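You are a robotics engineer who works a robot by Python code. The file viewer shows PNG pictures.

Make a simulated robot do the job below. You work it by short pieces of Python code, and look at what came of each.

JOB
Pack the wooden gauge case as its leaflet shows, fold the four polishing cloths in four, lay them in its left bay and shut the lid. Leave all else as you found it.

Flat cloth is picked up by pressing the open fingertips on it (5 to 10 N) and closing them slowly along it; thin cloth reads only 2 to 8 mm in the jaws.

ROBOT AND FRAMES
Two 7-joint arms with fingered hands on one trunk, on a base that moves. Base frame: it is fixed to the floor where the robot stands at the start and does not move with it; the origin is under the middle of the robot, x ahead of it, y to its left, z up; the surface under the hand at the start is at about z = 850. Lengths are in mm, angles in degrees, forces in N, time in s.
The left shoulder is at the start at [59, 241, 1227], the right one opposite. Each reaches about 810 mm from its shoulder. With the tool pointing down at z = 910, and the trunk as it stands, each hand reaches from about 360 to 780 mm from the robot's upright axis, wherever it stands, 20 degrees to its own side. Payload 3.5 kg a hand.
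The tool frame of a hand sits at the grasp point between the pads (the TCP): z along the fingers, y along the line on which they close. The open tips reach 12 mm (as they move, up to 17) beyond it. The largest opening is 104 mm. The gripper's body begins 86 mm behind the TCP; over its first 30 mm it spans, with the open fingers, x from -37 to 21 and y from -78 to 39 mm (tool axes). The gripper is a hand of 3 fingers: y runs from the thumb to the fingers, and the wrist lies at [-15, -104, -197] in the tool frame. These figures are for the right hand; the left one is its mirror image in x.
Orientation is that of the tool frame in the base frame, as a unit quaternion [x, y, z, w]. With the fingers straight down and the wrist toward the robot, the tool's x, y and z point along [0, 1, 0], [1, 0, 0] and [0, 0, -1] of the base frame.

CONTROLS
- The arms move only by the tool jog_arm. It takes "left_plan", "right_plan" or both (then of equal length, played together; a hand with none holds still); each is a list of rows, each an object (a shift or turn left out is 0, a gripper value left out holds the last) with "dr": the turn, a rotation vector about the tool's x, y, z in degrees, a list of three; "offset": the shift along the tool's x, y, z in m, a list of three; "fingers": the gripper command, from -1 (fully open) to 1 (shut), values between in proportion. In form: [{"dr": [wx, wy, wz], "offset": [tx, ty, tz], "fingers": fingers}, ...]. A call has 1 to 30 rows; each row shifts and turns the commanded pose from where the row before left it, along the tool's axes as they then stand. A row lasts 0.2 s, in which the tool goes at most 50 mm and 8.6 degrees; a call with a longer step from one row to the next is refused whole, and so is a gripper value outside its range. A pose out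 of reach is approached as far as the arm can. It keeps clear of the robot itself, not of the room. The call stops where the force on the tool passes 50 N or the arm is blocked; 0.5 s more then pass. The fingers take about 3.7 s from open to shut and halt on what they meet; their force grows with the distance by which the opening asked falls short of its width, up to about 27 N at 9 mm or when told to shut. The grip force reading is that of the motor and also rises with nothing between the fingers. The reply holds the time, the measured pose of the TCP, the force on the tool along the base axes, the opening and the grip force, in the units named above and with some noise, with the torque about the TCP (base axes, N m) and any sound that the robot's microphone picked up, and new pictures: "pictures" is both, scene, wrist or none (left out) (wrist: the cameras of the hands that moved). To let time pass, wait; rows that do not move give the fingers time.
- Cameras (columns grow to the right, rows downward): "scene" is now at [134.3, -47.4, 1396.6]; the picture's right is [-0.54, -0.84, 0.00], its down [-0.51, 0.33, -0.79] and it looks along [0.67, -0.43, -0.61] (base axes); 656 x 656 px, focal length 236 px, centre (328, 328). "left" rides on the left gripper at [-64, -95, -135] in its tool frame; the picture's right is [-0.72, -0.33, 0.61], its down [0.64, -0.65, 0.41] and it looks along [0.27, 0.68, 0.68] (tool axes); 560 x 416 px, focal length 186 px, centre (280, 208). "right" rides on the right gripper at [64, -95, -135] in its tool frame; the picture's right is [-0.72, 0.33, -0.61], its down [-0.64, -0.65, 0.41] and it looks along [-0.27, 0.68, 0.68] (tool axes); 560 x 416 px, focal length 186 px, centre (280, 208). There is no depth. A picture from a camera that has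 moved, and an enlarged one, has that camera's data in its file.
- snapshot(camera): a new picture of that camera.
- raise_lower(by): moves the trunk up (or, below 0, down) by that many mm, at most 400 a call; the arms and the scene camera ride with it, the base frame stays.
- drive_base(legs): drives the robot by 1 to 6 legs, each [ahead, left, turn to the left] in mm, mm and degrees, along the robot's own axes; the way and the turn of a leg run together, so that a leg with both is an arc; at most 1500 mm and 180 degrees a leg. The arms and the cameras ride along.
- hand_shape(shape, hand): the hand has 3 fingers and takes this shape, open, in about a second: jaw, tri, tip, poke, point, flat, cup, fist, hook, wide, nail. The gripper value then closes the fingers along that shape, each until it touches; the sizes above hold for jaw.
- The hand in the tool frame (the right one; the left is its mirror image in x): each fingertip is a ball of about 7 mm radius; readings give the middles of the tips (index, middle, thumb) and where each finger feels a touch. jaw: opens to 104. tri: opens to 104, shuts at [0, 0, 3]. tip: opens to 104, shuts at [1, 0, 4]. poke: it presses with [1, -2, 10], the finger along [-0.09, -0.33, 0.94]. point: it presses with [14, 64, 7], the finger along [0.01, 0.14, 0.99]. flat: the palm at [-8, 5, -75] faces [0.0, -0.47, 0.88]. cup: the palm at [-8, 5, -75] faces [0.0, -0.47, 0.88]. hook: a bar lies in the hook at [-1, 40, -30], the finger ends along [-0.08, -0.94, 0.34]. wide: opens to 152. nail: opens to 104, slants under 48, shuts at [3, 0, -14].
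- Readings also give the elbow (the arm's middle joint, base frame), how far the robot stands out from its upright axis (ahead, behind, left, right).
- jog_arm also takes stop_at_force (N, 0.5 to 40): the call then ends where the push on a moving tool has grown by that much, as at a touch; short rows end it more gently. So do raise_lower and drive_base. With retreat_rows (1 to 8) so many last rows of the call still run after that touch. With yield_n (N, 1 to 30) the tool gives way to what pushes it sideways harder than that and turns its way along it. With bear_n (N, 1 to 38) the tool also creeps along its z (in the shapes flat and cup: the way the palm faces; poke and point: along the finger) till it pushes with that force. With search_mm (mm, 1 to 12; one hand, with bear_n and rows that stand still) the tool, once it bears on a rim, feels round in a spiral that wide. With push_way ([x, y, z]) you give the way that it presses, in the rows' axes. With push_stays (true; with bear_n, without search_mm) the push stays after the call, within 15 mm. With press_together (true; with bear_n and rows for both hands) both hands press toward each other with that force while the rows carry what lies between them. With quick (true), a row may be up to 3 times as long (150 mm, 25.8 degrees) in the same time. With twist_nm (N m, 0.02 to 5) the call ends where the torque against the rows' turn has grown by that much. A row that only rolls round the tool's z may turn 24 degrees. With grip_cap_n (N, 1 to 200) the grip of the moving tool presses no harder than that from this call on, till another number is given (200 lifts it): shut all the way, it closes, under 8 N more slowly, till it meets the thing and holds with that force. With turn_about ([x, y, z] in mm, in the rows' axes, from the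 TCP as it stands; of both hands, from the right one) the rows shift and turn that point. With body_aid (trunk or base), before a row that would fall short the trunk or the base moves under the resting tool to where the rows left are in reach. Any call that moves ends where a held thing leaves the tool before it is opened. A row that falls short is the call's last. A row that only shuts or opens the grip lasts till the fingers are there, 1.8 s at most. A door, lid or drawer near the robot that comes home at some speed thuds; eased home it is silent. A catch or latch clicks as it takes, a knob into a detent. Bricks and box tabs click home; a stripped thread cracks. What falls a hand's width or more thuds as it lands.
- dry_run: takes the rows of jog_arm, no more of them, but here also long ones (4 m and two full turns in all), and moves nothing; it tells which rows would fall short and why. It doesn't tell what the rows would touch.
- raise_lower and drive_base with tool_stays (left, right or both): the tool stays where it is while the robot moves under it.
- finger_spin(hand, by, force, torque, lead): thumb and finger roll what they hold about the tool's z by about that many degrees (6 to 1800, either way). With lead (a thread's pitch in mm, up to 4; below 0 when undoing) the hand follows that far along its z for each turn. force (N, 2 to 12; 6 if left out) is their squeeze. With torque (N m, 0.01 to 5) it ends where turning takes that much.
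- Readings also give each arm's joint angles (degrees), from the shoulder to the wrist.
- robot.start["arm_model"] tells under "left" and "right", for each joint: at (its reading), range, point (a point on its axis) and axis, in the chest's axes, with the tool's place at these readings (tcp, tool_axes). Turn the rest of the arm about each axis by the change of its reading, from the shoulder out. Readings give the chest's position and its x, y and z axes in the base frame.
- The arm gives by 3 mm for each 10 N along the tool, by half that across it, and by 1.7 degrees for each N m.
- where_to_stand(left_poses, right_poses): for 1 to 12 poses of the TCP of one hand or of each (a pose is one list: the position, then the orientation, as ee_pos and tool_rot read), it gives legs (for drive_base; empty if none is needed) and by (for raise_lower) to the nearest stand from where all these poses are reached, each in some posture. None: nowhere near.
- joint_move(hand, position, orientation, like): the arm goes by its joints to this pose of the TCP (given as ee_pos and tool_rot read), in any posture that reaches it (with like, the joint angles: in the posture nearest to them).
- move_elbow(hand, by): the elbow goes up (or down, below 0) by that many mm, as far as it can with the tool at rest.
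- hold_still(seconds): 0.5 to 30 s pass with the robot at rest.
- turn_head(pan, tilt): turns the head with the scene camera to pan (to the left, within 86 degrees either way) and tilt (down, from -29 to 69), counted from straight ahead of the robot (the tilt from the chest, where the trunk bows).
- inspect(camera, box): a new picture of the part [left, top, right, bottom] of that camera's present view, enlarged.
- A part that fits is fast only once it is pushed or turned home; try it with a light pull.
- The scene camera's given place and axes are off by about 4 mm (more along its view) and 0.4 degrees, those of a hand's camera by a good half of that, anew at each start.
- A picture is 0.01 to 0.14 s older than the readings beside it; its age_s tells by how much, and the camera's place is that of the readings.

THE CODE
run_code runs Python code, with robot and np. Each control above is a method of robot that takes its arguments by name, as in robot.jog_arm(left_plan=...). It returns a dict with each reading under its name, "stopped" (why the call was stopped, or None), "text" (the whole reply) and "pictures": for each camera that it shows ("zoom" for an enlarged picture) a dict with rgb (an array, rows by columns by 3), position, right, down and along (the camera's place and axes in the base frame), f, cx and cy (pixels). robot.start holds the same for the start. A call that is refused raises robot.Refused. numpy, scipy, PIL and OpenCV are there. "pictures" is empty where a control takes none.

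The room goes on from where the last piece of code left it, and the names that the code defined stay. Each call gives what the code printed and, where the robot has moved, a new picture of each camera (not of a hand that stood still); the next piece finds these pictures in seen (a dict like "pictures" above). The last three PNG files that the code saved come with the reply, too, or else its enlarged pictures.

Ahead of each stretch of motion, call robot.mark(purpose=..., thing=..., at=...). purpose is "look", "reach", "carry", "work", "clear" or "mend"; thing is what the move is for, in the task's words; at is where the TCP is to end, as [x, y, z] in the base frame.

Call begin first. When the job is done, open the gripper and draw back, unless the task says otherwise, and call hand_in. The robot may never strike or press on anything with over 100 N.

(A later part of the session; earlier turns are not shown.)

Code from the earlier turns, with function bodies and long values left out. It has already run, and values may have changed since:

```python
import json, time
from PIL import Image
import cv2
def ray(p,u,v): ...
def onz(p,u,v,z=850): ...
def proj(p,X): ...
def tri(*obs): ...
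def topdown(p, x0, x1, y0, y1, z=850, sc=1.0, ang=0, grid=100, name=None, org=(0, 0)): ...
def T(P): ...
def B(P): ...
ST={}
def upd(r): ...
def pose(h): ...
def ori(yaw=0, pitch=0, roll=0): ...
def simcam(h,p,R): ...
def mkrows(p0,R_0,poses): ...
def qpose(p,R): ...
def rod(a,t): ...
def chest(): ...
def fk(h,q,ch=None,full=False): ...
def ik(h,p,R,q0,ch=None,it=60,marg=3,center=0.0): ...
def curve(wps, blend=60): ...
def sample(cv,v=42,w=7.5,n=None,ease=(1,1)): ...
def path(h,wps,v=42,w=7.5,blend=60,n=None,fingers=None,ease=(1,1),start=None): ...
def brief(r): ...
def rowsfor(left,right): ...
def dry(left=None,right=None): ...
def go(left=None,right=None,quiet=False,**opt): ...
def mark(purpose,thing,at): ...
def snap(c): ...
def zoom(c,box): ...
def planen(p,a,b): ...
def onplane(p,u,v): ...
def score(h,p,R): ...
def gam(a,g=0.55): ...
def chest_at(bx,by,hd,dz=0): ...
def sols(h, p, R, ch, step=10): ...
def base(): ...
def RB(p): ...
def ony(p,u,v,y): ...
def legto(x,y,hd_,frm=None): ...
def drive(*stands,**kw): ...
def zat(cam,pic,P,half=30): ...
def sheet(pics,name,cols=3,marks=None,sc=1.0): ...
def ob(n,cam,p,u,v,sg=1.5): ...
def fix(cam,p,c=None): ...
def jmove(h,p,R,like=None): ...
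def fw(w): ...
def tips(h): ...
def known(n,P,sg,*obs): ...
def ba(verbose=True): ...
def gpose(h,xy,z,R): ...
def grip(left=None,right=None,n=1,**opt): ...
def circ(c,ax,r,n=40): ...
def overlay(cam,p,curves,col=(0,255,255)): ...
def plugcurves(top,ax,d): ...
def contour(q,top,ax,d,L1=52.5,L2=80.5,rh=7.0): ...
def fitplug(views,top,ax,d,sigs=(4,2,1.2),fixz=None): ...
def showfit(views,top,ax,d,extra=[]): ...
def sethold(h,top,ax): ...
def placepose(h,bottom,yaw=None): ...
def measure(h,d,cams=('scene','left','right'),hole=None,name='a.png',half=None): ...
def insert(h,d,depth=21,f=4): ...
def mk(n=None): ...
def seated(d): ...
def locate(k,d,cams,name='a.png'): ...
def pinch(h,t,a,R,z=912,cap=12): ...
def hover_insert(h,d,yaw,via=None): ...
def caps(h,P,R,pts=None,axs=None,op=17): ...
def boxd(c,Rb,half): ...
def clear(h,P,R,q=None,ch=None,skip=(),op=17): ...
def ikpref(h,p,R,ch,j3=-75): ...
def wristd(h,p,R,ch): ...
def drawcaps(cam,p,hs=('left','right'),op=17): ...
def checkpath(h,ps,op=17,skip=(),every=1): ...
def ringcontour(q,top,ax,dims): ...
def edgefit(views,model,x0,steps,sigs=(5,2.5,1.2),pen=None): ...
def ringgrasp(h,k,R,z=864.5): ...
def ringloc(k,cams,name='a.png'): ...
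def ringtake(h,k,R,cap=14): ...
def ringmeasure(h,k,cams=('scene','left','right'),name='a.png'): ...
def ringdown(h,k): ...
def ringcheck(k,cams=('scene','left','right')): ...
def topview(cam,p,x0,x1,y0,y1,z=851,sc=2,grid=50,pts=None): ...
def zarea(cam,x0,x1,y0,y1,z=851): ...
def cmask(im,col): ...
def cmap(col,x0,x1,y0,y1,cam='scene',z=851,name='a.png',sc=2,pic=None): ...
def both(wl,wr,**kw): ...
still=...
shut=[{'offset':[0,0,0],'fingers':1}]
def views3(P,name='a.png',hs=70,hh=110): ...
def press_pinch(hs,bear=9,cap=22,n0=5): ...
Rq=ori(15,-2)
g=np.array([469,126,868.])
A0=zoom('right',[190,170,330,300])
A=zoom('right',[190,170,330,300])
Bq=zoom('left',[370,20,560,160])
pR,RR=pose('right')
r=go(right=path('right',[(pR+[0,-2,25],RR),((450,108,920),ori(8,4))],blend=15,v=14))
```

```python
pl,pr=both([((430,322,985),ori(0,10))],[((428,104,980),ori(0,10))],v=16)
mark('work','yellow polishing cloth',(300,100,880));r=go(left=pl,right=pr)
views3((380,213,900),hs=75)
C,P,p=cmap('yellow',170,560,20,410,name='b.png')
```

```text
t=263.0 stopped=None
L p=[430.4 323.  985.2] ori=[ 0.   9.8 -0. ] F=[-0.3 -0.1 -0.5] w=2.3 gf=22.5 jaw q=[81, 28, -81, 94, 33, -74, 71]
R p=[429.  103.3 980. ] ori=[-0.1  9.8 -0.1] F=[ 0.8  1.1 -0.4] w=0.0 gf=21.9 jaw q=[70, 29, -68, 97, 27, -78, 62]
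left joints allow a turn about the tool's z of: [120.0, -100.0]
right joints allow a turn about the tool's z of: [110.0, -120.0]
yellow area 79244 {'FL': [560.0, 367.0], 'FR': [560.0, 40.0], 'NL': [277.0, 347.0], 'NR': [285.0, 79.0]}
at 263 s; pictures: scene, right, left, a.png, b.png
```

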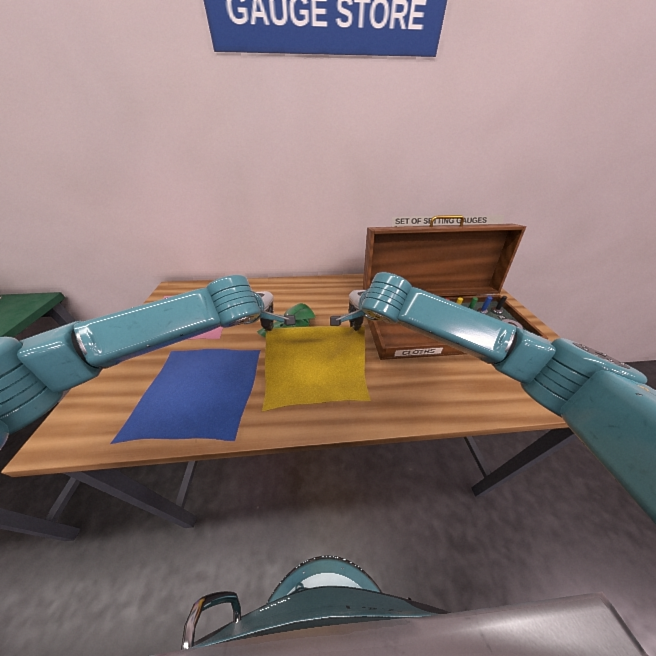

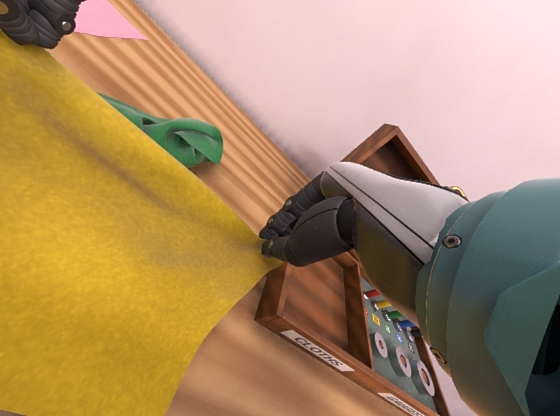

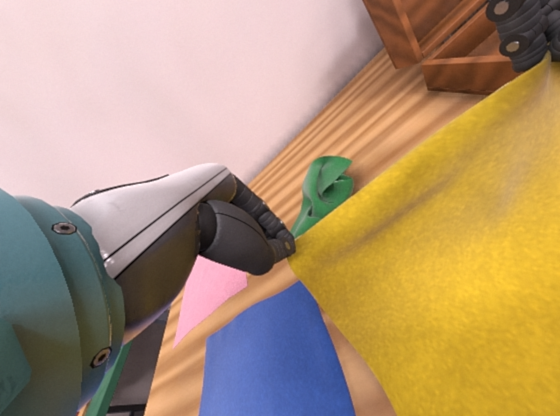

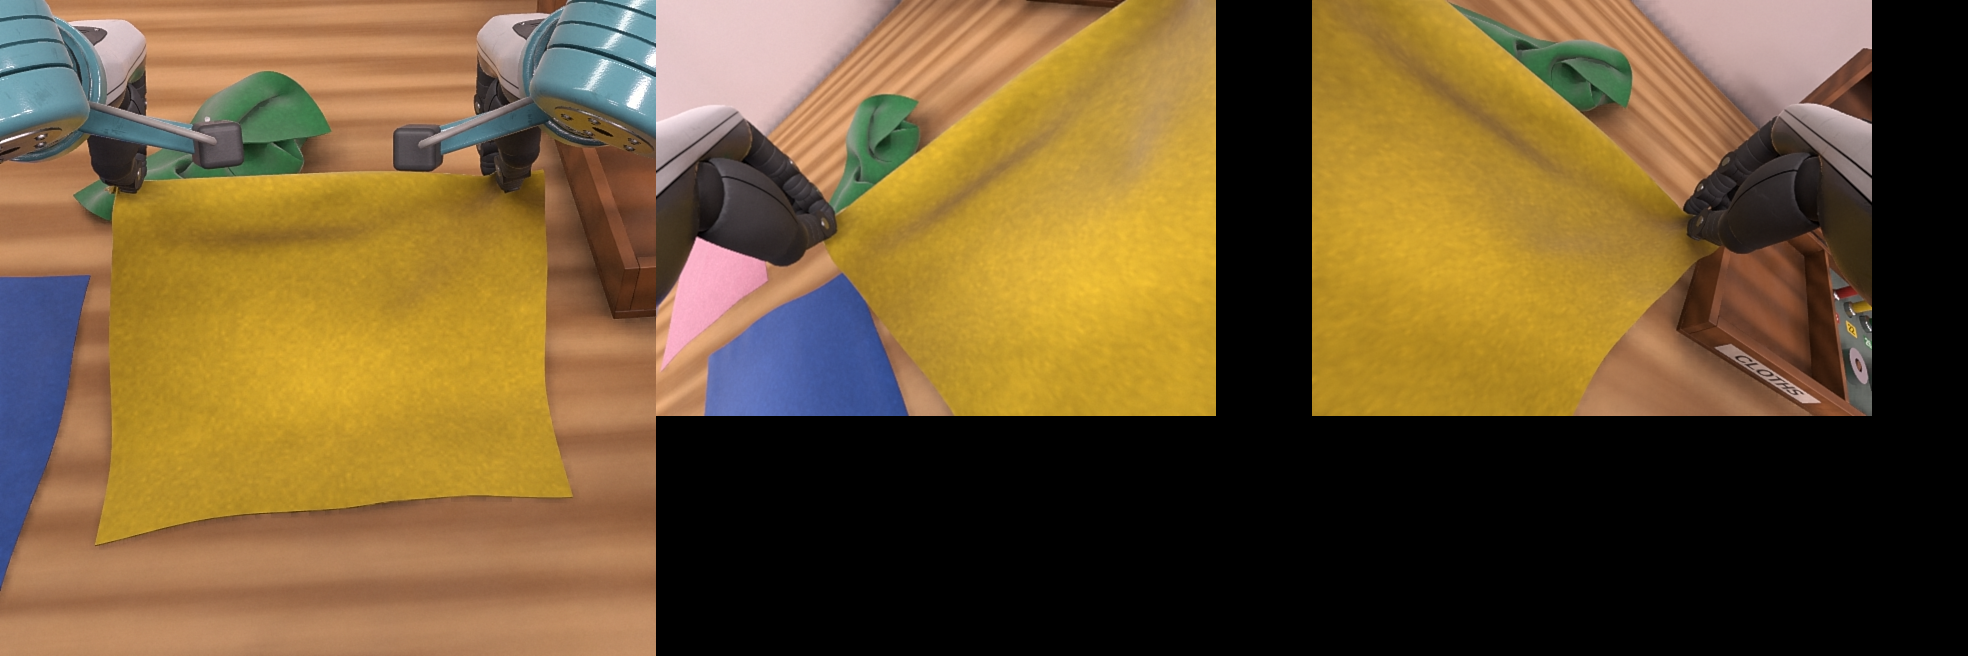

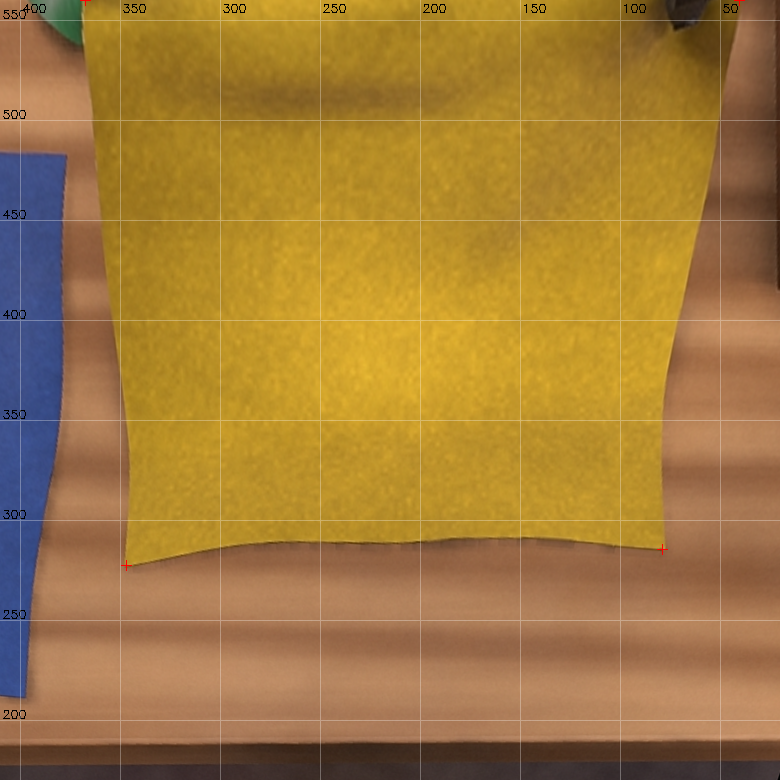

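```python
pl,pr=both([((385,322,965),ori(0,22)),((335,322,925),ori(0,35))],[((385,104,960),ori(0,22)),((338,104,922),ori(0,35))],v=16,w=4,blend=30)
if dry(left=pl,right=pr): r=go(left=pl,right=pr)
views3((340,213,880),hs=75)
C,P,p=cmap('yellow',170,560,20,410,name='b.png')
```

```text
9 rows: every row is in reach
t=265.3 stopped=None
L p=[334.7 321.6 925.1] ori=[-0.  34.8  0.2] F=[-1.2  1.4  0. ] w=2.3 gf=22.1 jaw q=[64, 34, -97, 118, -18, -86, 97]
R p=[337.8 103.6 922.1] ori=[ 0.1 35.1 -0.1] F=[1.  0.5 0. ] w=0.0 gf=22.0 jaw q=[49, 38, -80, 119, -24, -79, 87]
left joints allow a turn about the tool's z of: [100.0, -90.0]
right joints allow a turn about the tool's z of: [100.0, -100.0]
yellow area 16871 {'FL': [357.0, 323.0], 'FR': [363.0, 103.0], 'NL': [284.0, 338.0], 'NR': [287.0, 88.0]}
at 265 s; pictures: scene, right, left, a.png, b.png
```

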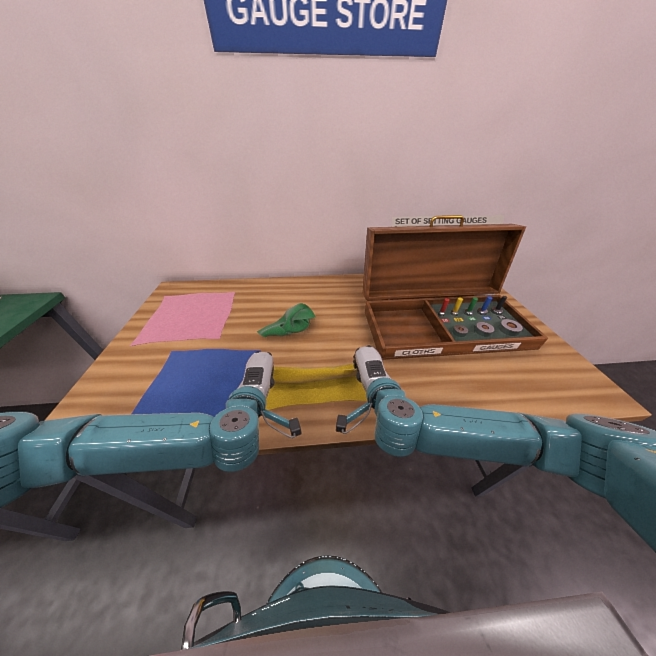

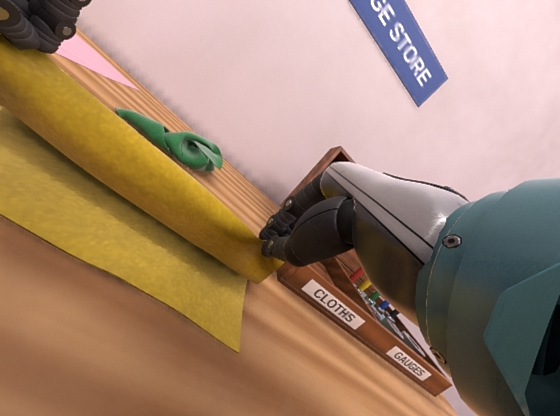

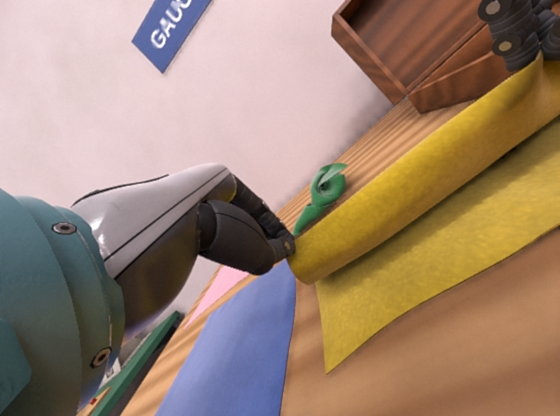

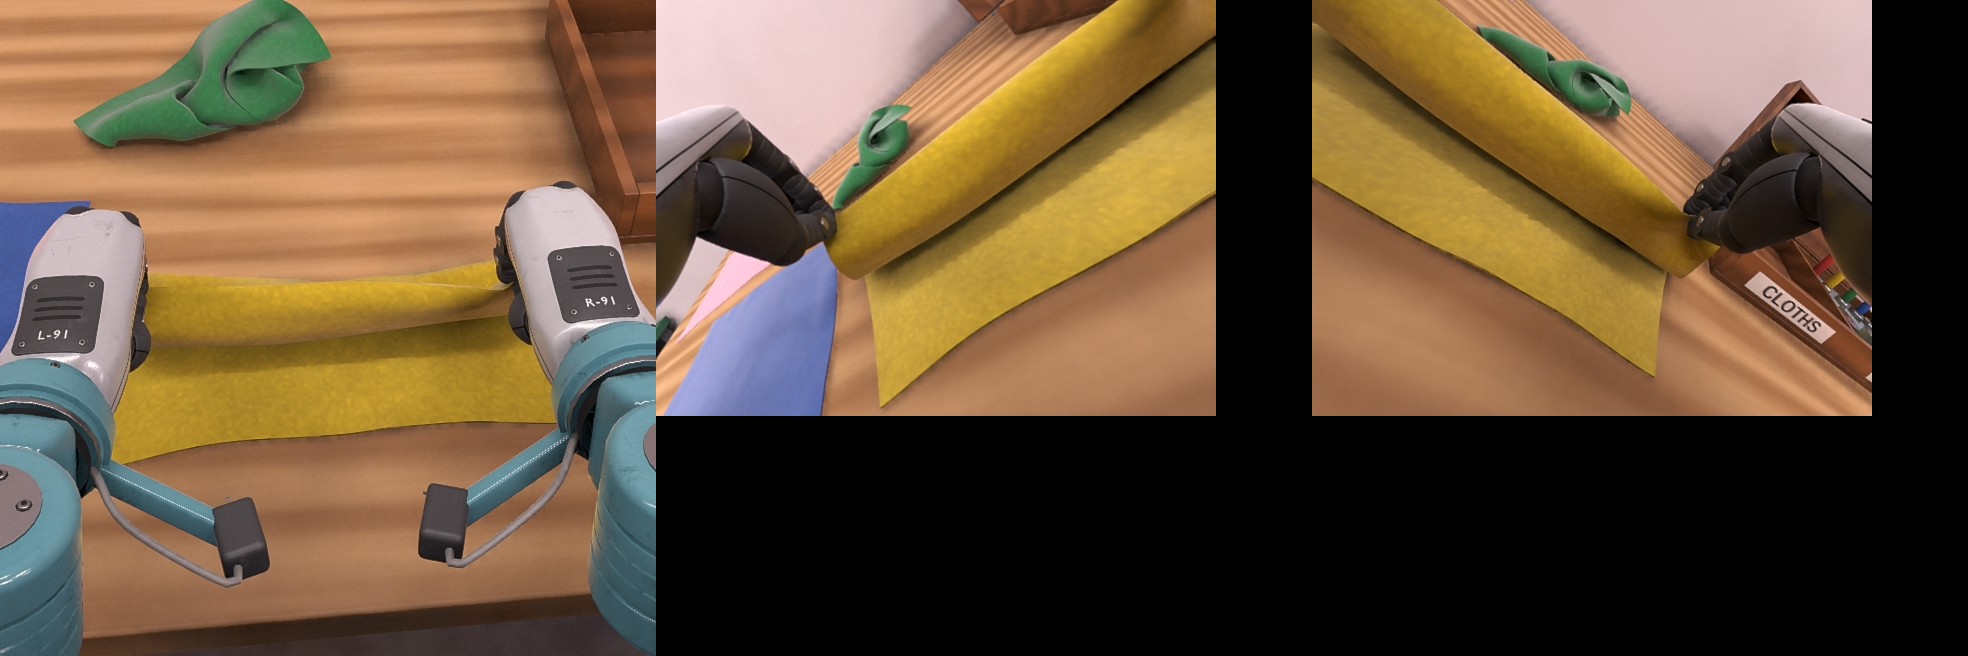

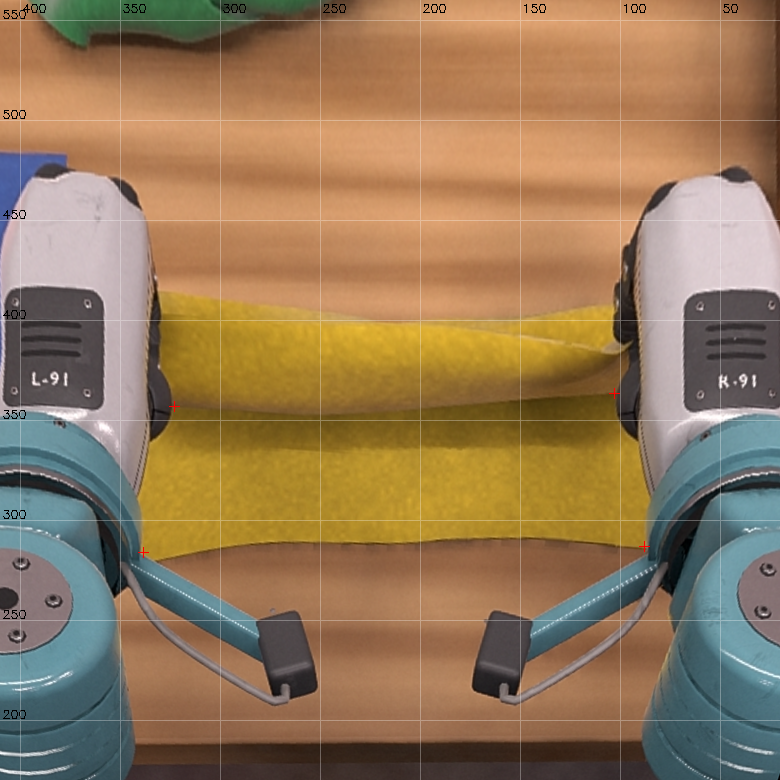

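```python
def onyt(cam,p,u,v,y):
    o,d=ray(fix(cam,p),u,v);o=T(o);d=T(d);return o+d*(y-o[1])/d[1]
PLs=snap('left');PRs=snap('right')
print([np.round(onyt('left',PLs,*uv,343)[[0,2]]).tolist() for uv in[(288,258),(297,278),(308,286),(317,283),(325,373)]])
print([np.round(onyt('right',PRs,*uv,80)[[0,2]]).tolist() for uv in[(283,262),(270,274),(258,283),(247,280),(240,352)]])
ZA_=zoom('left',[265,205,385,310]);ZB_=zoom('right',[185,205,305,310])
sheet([ZA_,ZB_],'a.png',2)
import importlib;print([m for m in('numba','matplotlib','torch','jax') if importlib.util.find_spec(m)]);import shutil;print(shutil.which('gcc'),shutil.which('cc'))
```

```text
[[363.0, 902.0], [344.0, 887.0], [348.0, 869.0], [369.0, 852.0], [272.0, 858.0]]
[[338.0, 913.0], [338.0, 894.0], [342.0, 876.0], [366.0, 855.0], [283.0, 857.0]]
[]
None None
at 265 s; pictures: a.png
```

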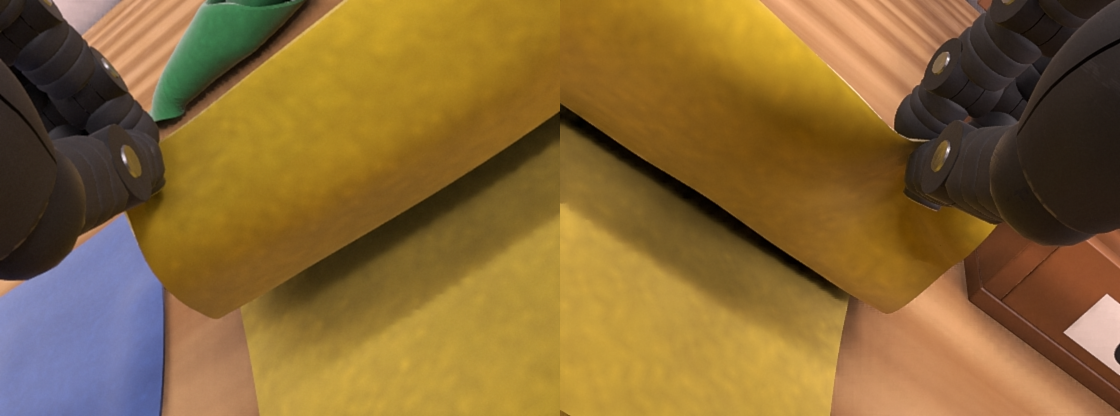

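```python
from scipy.linalg import solve_banded
class Rod:
    def __init__(s,L=270,N=18,Lb=18,mu=0.5,near=0,sp=30):
        s.N=N;s.h=L/N;s.X=np.c_[near+np.arange(N+1)*s.h,np.zeros(N+1)];s.V=s.X*0;s.g=9810.;s.B=s.g*Lb**3;s.mu=mu;s.k=N-int(round(sp/s.h));s.log=[]
    def run(s,pts,speed=100,hold=True,T_=0.4,clamp=0.0):
        dt=min(1e-3,0.35*s.h**2/np.sqrt(s.B))
        if hold:
            P=np.vstack([s.X[s.k],np.array(pts,float)]);S=np.r_[0,np.cumsum(np.linalg.norm(np.diff(P,axis=0),axis=1))];T0=S[-1]/speed
        else:T0=0
        w=np.ones(s.N+1)
        if hold:w[s.k]=0
        for it in range(int((T0+T_)/dt)):
            X=s.X;D=np.diff(X,axis=0);l=np.linalg.norm(D,axis=1);Tn=D/l[:,None];Nn=np.c_[-Tn[:,1],Tn[:,0]]/l[:,None]
            th=np.arctan2(Tn[:-1,0]*Tn[1:,1]-Tn[:-1,1]*Tn[1:,0],(Tn[:-1]*Tn[1:]).sum(1));M=np.r_[0,th,0]*s.B/s.h
            Q=(M[1:]-M[:-1])[:,None]*Nn;F=np.zeros_like(X);F[1:]+=Q;F[:-1]-=Q
            V=s.V+dt*(F/s.h+[0,-s.g]);V*=1-12*dt;Y=X+dt*V
            if hold:t=min(it*dt*speed,S[-1]);Y[s.k]=[np.interp(t,S,P[:,0]),np.interp(t,S,P[:,1])]
            top=np.r_[False,Tn[:,0]<0]&(np.cumsum(np.r_[0,Tn[:,0]<0])>0);gz=np.where(np.cumsum(top)>0,3.,0.)
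            lam=np.zeros(s.N+1);fr=np.zeros(s.N+1)
            for k in range(4):
                D=np.diff(Y,axis=0);l=np.linalg.norm(D,axis=1);U=D/l[:,None];off=-(U[:-1]*U[1:]).sum(1)*w[1:-1]
                la=solve_banded((1,1),np.array([np.r_[0,off],w[:-1]+w[1:]+1e-6,np.r_[off,0]]),l-s.h,check_finite=False)[:,None]*U
                Y[:-1]+=w[:-1,None]*la;Y[1:]-=w[1:,None]*la
                nl=np.maximum(0,lam+gz-Y[:,1])*w;Y[:,1]+=nl-lam;lam=nl
                nf=np.clip(fr-(Y[:,0]-X[:,0]),-s.mu*lam,s.mu*lam);Y[:,0]+=nf-fr;fr=nf
            s.V=(Y-X)/dt;s.X=Y
        s.log.append(s.X.copy());return s
def plotrods(rods,name,x0=200,x1=520,sc=2):
    ims=[]
    for r_ in rods:
        im=np.full((170*sc,(x1-x0)*sc,3),255,np.uint8)
        for gx in range(x0,x1,50):cv2.line(im,((gx-x0)*sc,0),((gx-x0)*sc,170*sc),(220,220,220));cv2.putText(im,str(gx),((gx-x0)*sc,12),0,0.4,(0,0,0))
        for i,X in enumerate(r_.log):
            cv2.polylines(im,[np.c_[(X[:,0]-x0)*sc,(160-X[:,1])*sc].astype(np.int32)],False,[(200,0,0),(0,150,0),(0,0,200),(150,0,150),(0,0,0),(200,120,0)][i%6],1,cv2.LINE_AA)
        ims.append(im)
    while len(ims)%2:ims.append(ims[0]*0)
    Image.fromarray(np.vstack([np.hstack(ims[i:i+2]) for i in range(0,len(ims),2)])).save(name)
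t0=time.time();rods=[]
for Lb,mu in((12,0.5),(18,0.5),(25,0.5),(18,0.9)):
    r_=Rod(Lb=Lb,mu=mu,near=222,sp=30).run([(430,60),(431,122)]).run([(389,104),(342,63)]);rods.append(r_);print(Lb,mu,r_.log[0][0],r_.X[0],r_.X[:,0][:14].max())
plotrods(rods,'a.png');print(time.time()-t0)
```

```text
12 0.5 [262.5   0. ] [262.5   0. ] 397.4607089258684
18 0.5 [260.9   0. ] [260.9   0. ] 395.8891837552672
25 0.5 [259.9   0. ] [259.9   0. ] 406.80842361241247
18 0.9 [253.2   0. ] [253.2   0. ] 388.20081532806165
4.226670742034912
at 265 s; pictures: a.png
```

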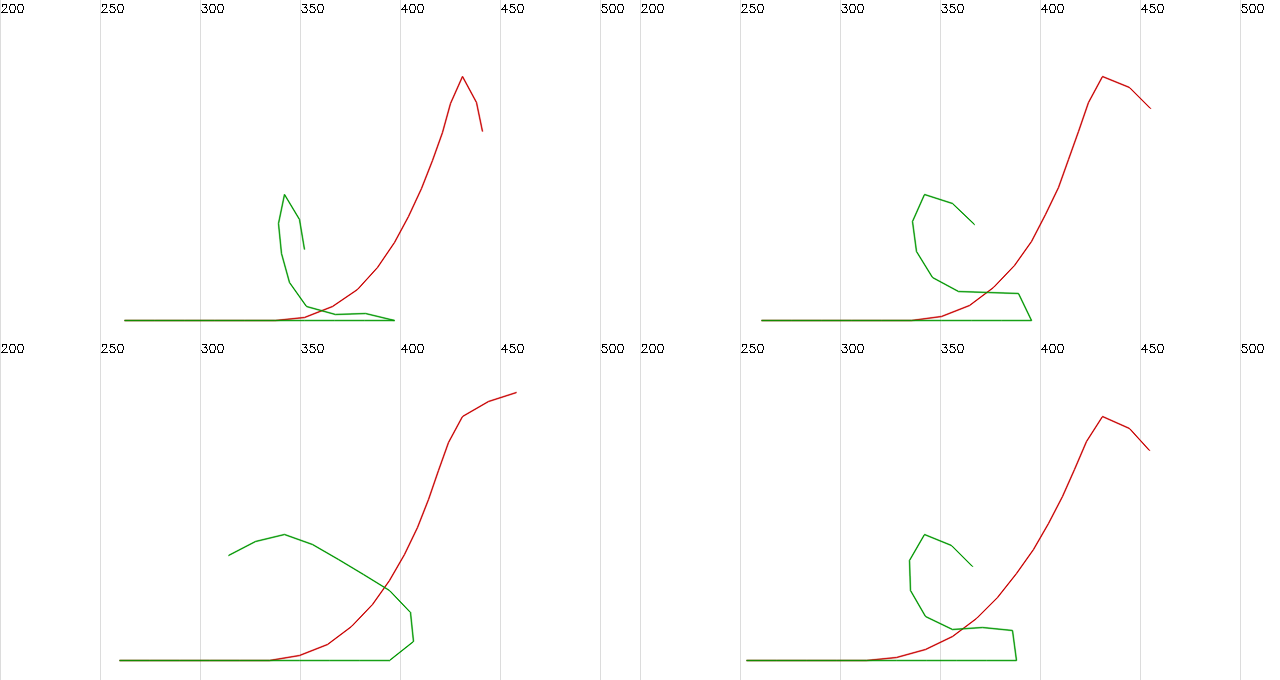

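```python
import copy
base_=Rod(Lb=17,mu=0.5,near=235,sp=45).run([(430,60),(431,122)]).run([(389,104),(342,63)]);print(base_.X[0],base_.X[:14,0].max())
rods=[]
for pa in([(420,80),(445,60)],[(410,75),(435,60)],[(430,80),(460,50)],[]):
    r_=copy.deepcopy(base_);r_.log=r_.log[1:]
    if pa:r_.run(pa)
    nr=r_.X[0,0]
    r_.run(([(nr+130,82),(nr+95,75)] if pa else [])+[(nr+62,48),(nr+45,15)]).run(None,hold=False,T_=0.8);rods.append(r_);print(nr,r_.X[0],r_.X[:14,0].max(),r_.X[-1])
plotrods(rods,'a.png')
```

```text
[278.3   0. ] 398.31896483347
278.3190473962471 [278.3   0. ] 398.31863380067193 [366.3   3. ]
278.3190473962471 [278.3   0. ] 398.31865619084545 [366.3   3. ]
278.3190473962471 [278.3   0. ] 398.3186216959423 [366.3   3. ]
278.3190473962471 [278.3   0. ] 398.3102961755546 [366.3   3. ]
at 265 s; pictures: a.png
```

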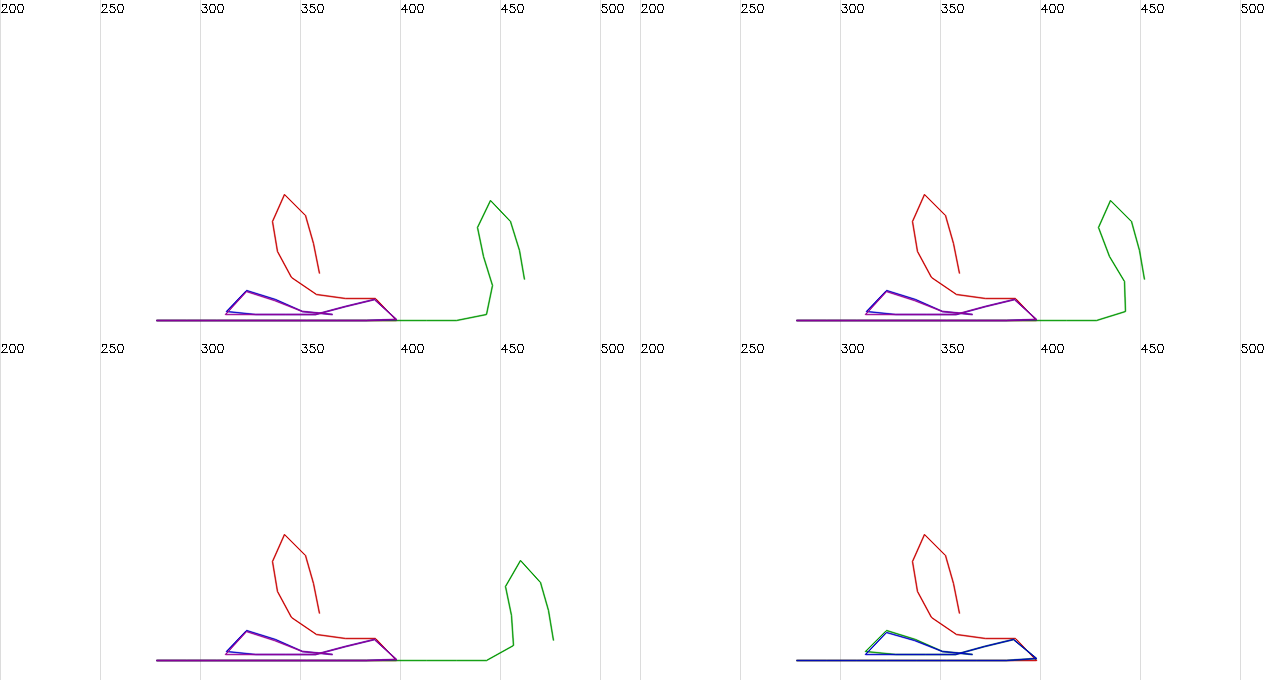

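```python
pl,pr=both([((303,322,883),ori(0,52))],[((316,103,883),ori(0,52))],v=12,w=4)
if dry(left=pl,right=pr): r=go(left=pl,right=pr)
views3((330,213,870),hs=65)
C,P,p=cmap('yellow',170,560,20,410,name='b.png',z=858)
```

```text
7 rows: every row is in reach
t=267.2 stopped=None
L p=[302.4 322.  882.7] ori=[ 0.2 52.2 -0.2] F=[-2.1  2.   0.4] w=2.3 gf=22.2 jaw q=[54, 30, -107, 108, -49, -92, 110]
R p=[316.  102.9 882.8] ori=[-0.4 52.   0.5] F=[0.9 0.2 0.4] w=0.0 gf=22.2 jaw q=[40, 36, -88, 108, -56, -80, 104]
left joints allow a turn about the tool's z of: [310.0, -130.0]
right joints allow a turn about the tool's z of: [140.0, -320.0]
yellow area 23058 {'FL': [382.0, 344.0], 'FR': [401.0, 74.0], 'NL': [279.0, 316.0], 'NR': [287.0, 109.0]}
at 267 s; pictures: scene, right, left, a.png, b.png
```

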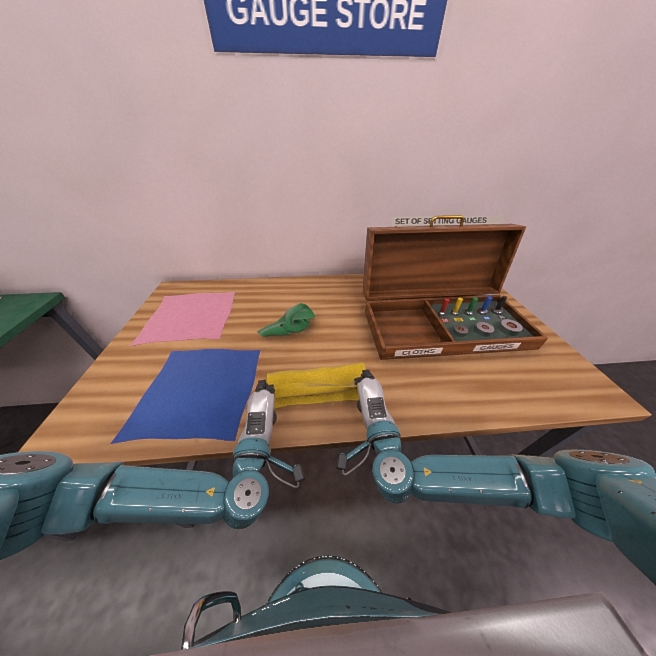

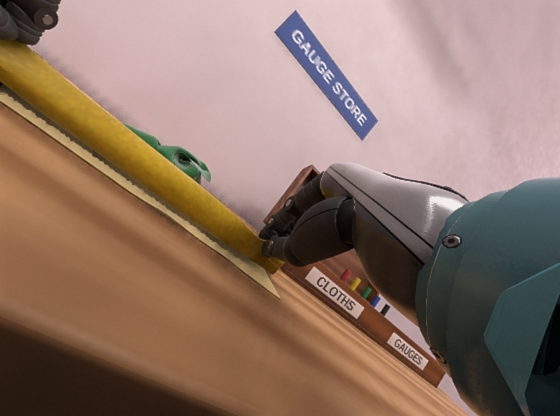

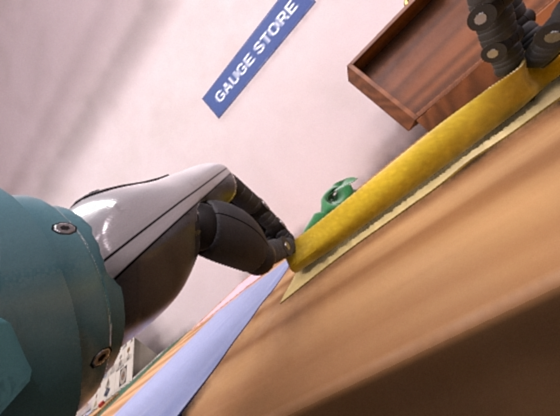

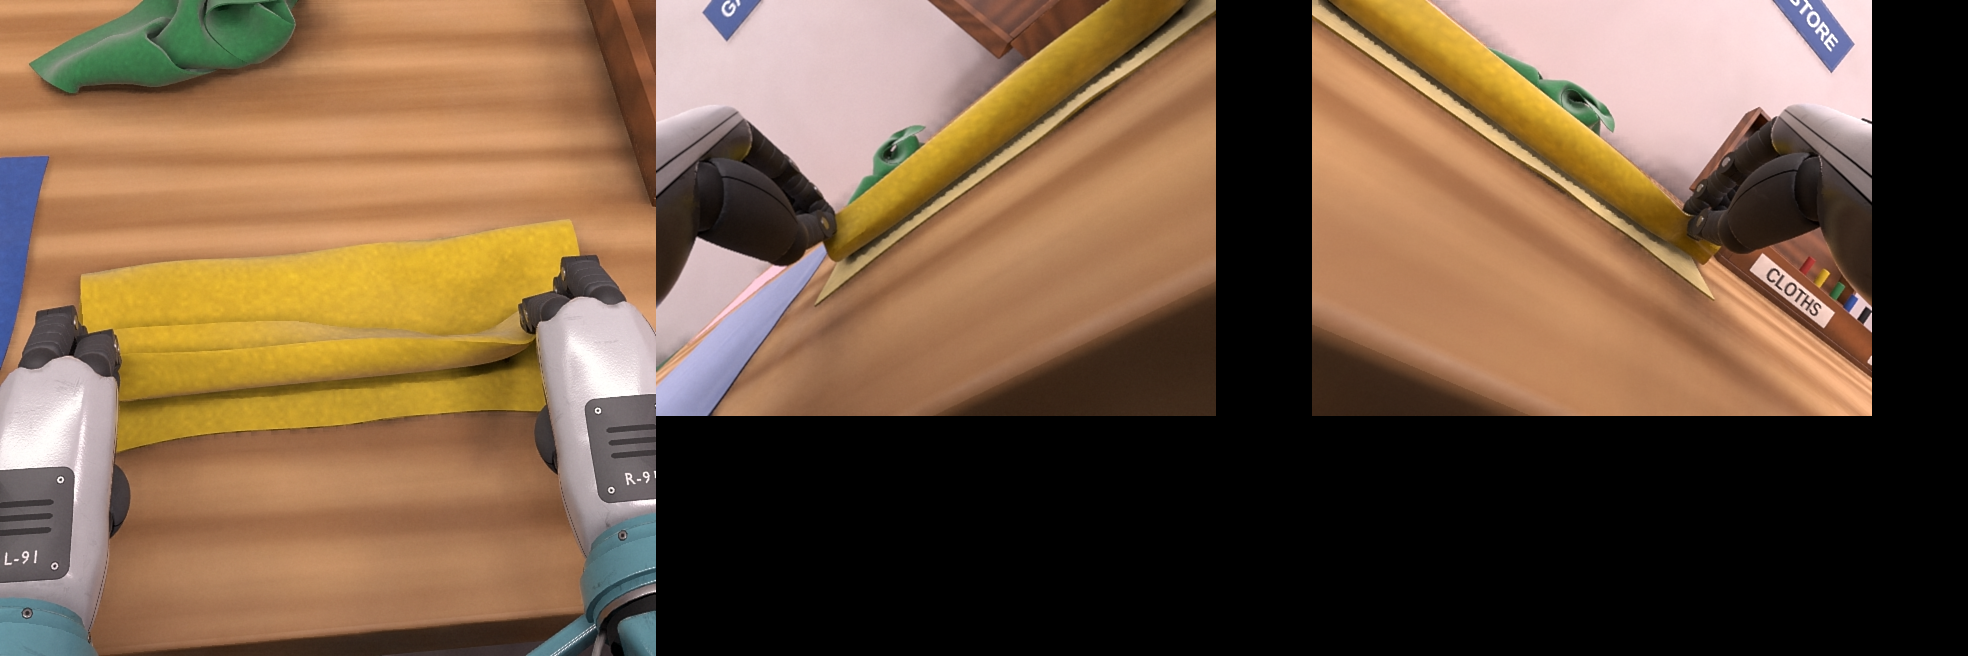

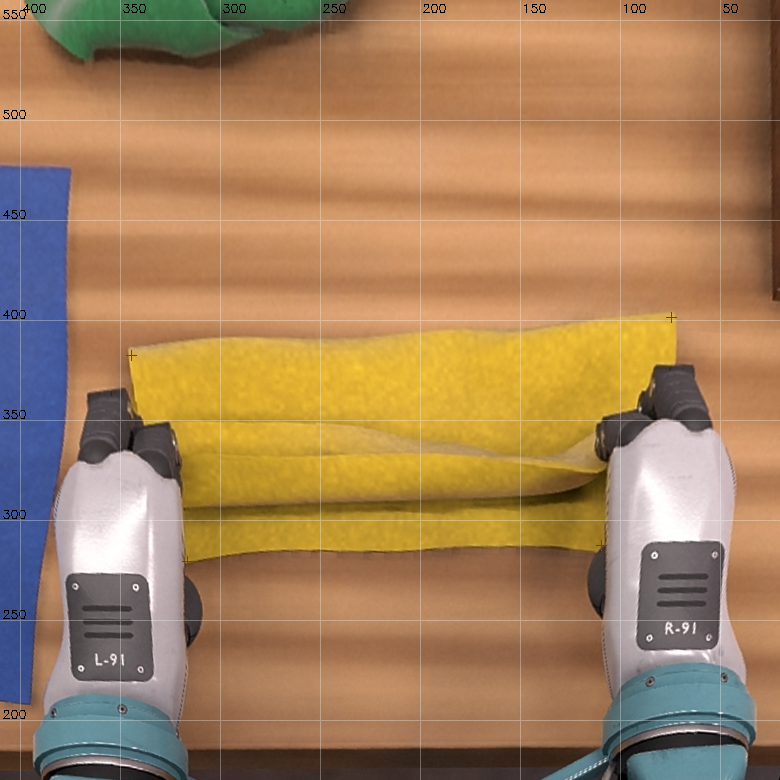

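```python
mark('clear','yellow polishing cloth',(280,60,950))
r=grip(left=fw(26),right=fw(26))
A=zat('scene',fix('scene',snap('scene')),(330,213,870),65)
pL,RL=pose('left');pR,RR=pose('right')
pl,pr=both([(pL+[-22,0,22],RL),((290,365,955),ori(-25,15))],[(pR+[-22,0,22],RR),((295,60,955),ori(25,15))],v=30,blend=15,fl=fw(44),fr=fw(44))
r=go(left=pl,right=pr)
views3((330,213,870),hs=65)
C,P,p=cmap('yellow',170,560,20,410,name='b.png',z=857)
Image.fromarray(A['rgb']).save('c.png')
```

```text
t=268.5 stopped=None
L p=[302.7 322.7 883. ] ori=[ 0. 52.  0.] F=[-2.1  2.7 -0.1] w=27.7 gf=0.1 jaw q=[54, 30, -107, 108, -48, -92, 110]
R p=[315.9 102.8 882.4] ori=[-0.4 51.9  0.5] F=[ 1.1 -0.6  0.5] w=27.4 gf=0.0 jaw q=[40, 36, -88, 108, -56, -80, 104]
left_mean force: [-1.37, 3.28, 1.85]
right_mean force: [0.74, -0.65, 0.28]
left joints allow a turn about the tool's z of: [310.0, -130.0]
right joints allow a turn about the tool's z of: [140.0, -320.0]
t=271.1 stopped=None
L p=[290.3 364.2 954.7] ori=[-25.   15.   -0.1] F=[ 0.4  1.6 -0.9] w=42.6 gf=0.0 jaw q=[88, 56, -105, 130, 20, -52, 76]
R p=[295.1  60.6 955.2] ori=[25.1 14.9 -0. ] F=[ 0.2 -0.  -0.3] w=43.7 gf=0.0 jaw q=[71, 61, -86, 130, 25, -52, 63]
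left joints allow a turn about the tool's z of: [40.0, -110.0]
right joints allow a turn about the tool's z of: [110.0, -30.0]
yellow area 26972 {'FL': [387.0, 343.0], 'FR': [402.0, 74.0], 'NL': [278.0, 343.0], 'NR': [282.0, 80.0]}
at 271 s; pictures: scene, right, left, a.png, b.png, c.png
```

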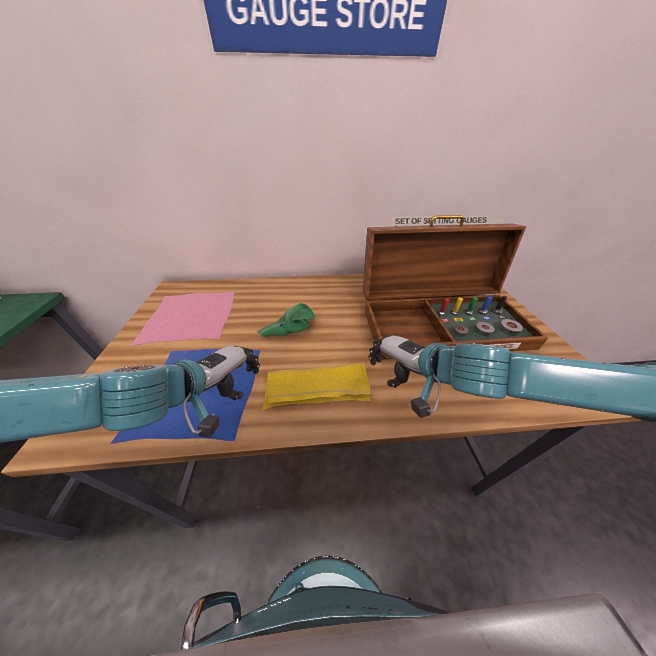

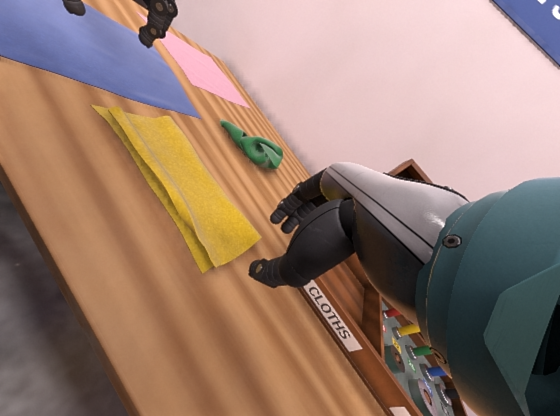

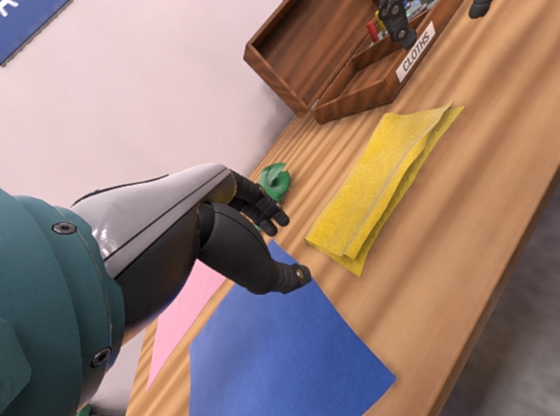

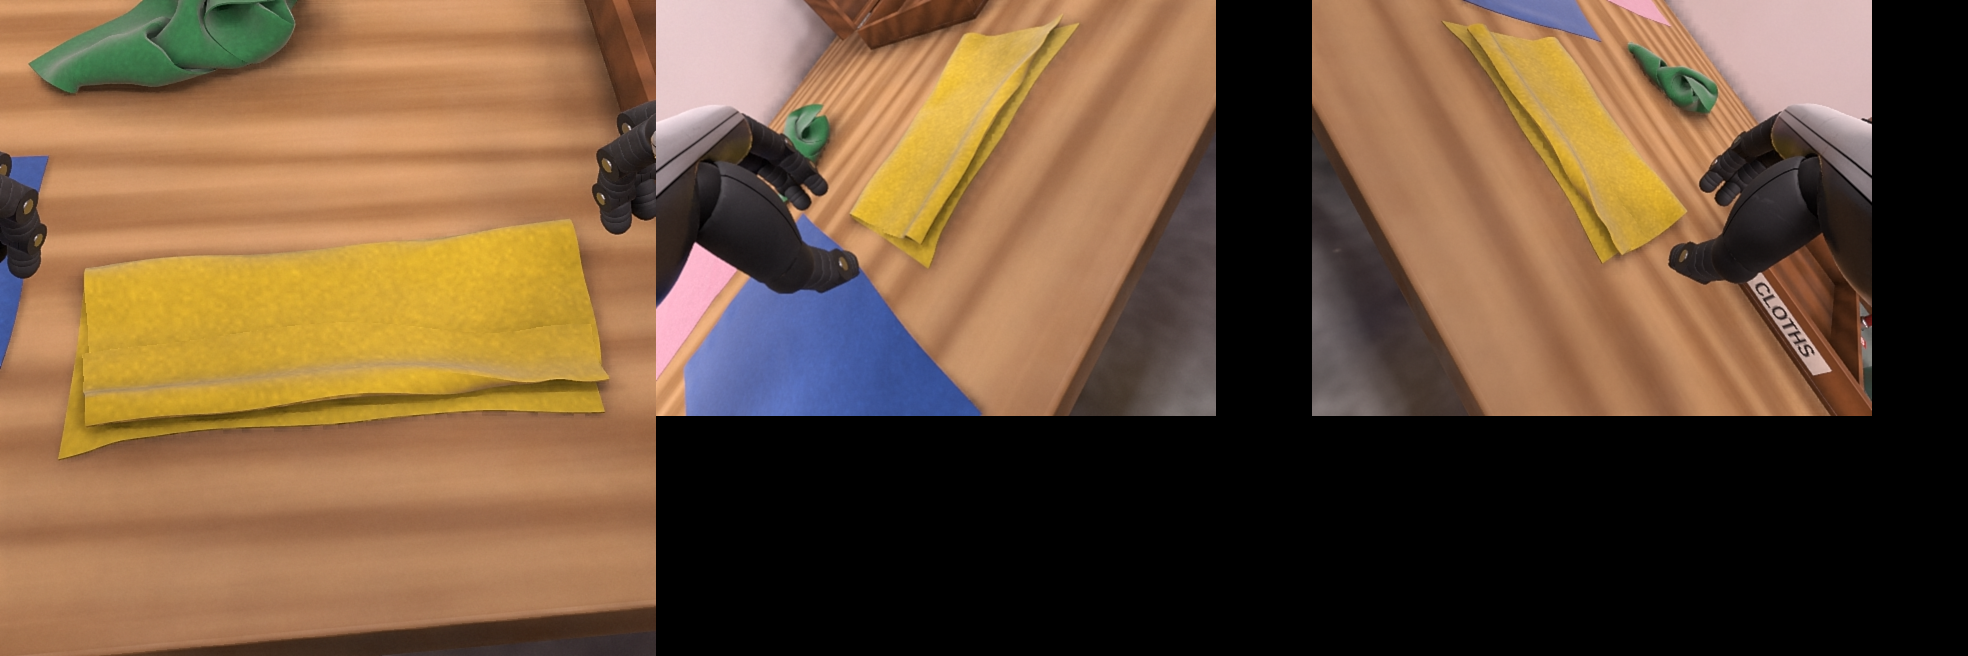

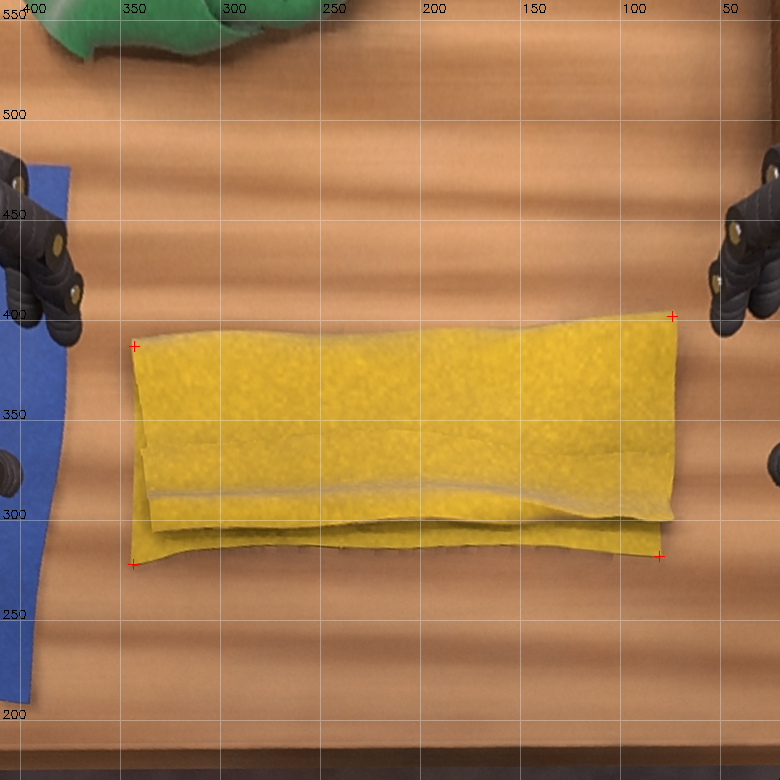

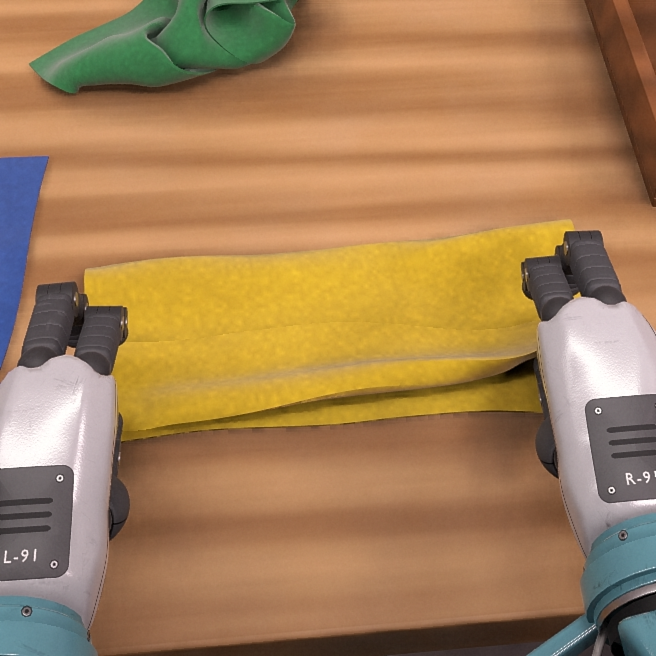

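```python
A=zoom('left',[295,215,385,285]);Bq=zoom('right',[185,215,275,285]);Cq=zoom('left',[395,85,485,155]);D=zoom('right',[80,90,170,160])
sheet([A,Bq,Cq,D],'a.png',2)
```

```text
at 271 s; pictures: a.png
```

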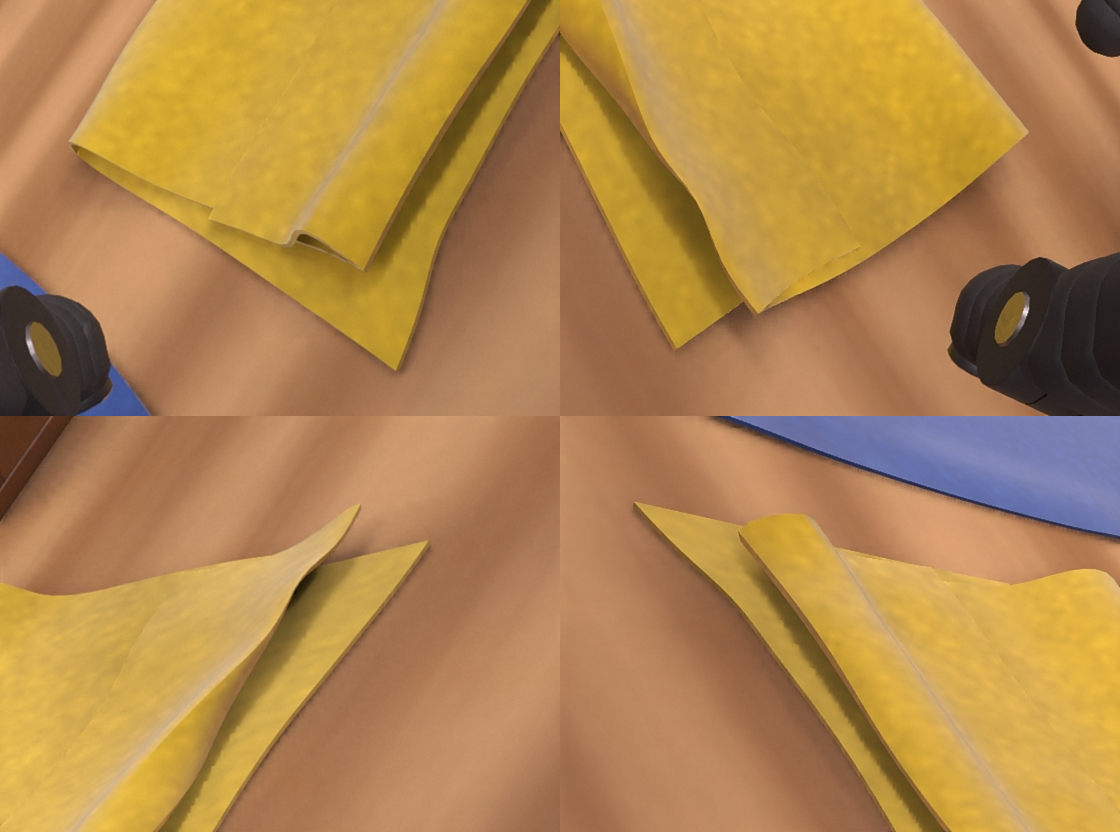

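```python
fl_=lambda p:fix('left',p);fr_=lambda p:fix('right',p)
for n,o in dict(Rtip=[(fr_(Bq),200,314),(fl_(Cq),360,87)],Rbot=[(fr_(Bq),116,349),(fl_(Cq),429,125)],Ltip=[(fl_(A),363,269),(fr_(D),180,117)],Lridge=[(fl_(A),299,231),(fr_(D),250,100)],Lhem=[(fl_(A),209,221),(fr_(D),385,152)],Lcrease=[(fl_(A),70,144),(fr_(D),548,155)],Lbot=[(fl_(A),398,371),(fr_(D),75,87)]).items():
    X,e=tri(*o);print(n,T(X),e)
```

```text
Rtip [298.2  73.7 861.6] [0.5, 0.5]
Rbot [286.4  77.7 850.5] [0.4, 0.4]
Ltip [294.6 332.9 857.7] [0.4, 0.4]
Lridge [306.3 333.6 865.6] [0.5, 0.5]
Lhem [341.  340.4 852.9] [1.9, 1.9]
Lcrease [385.6 343.3 862.2] [0.5, 0.5]
Lbot [282.1 345.9 850.1] [0.6, 0.6]
at 271 s; pictures: none, as the robot has not moved
```

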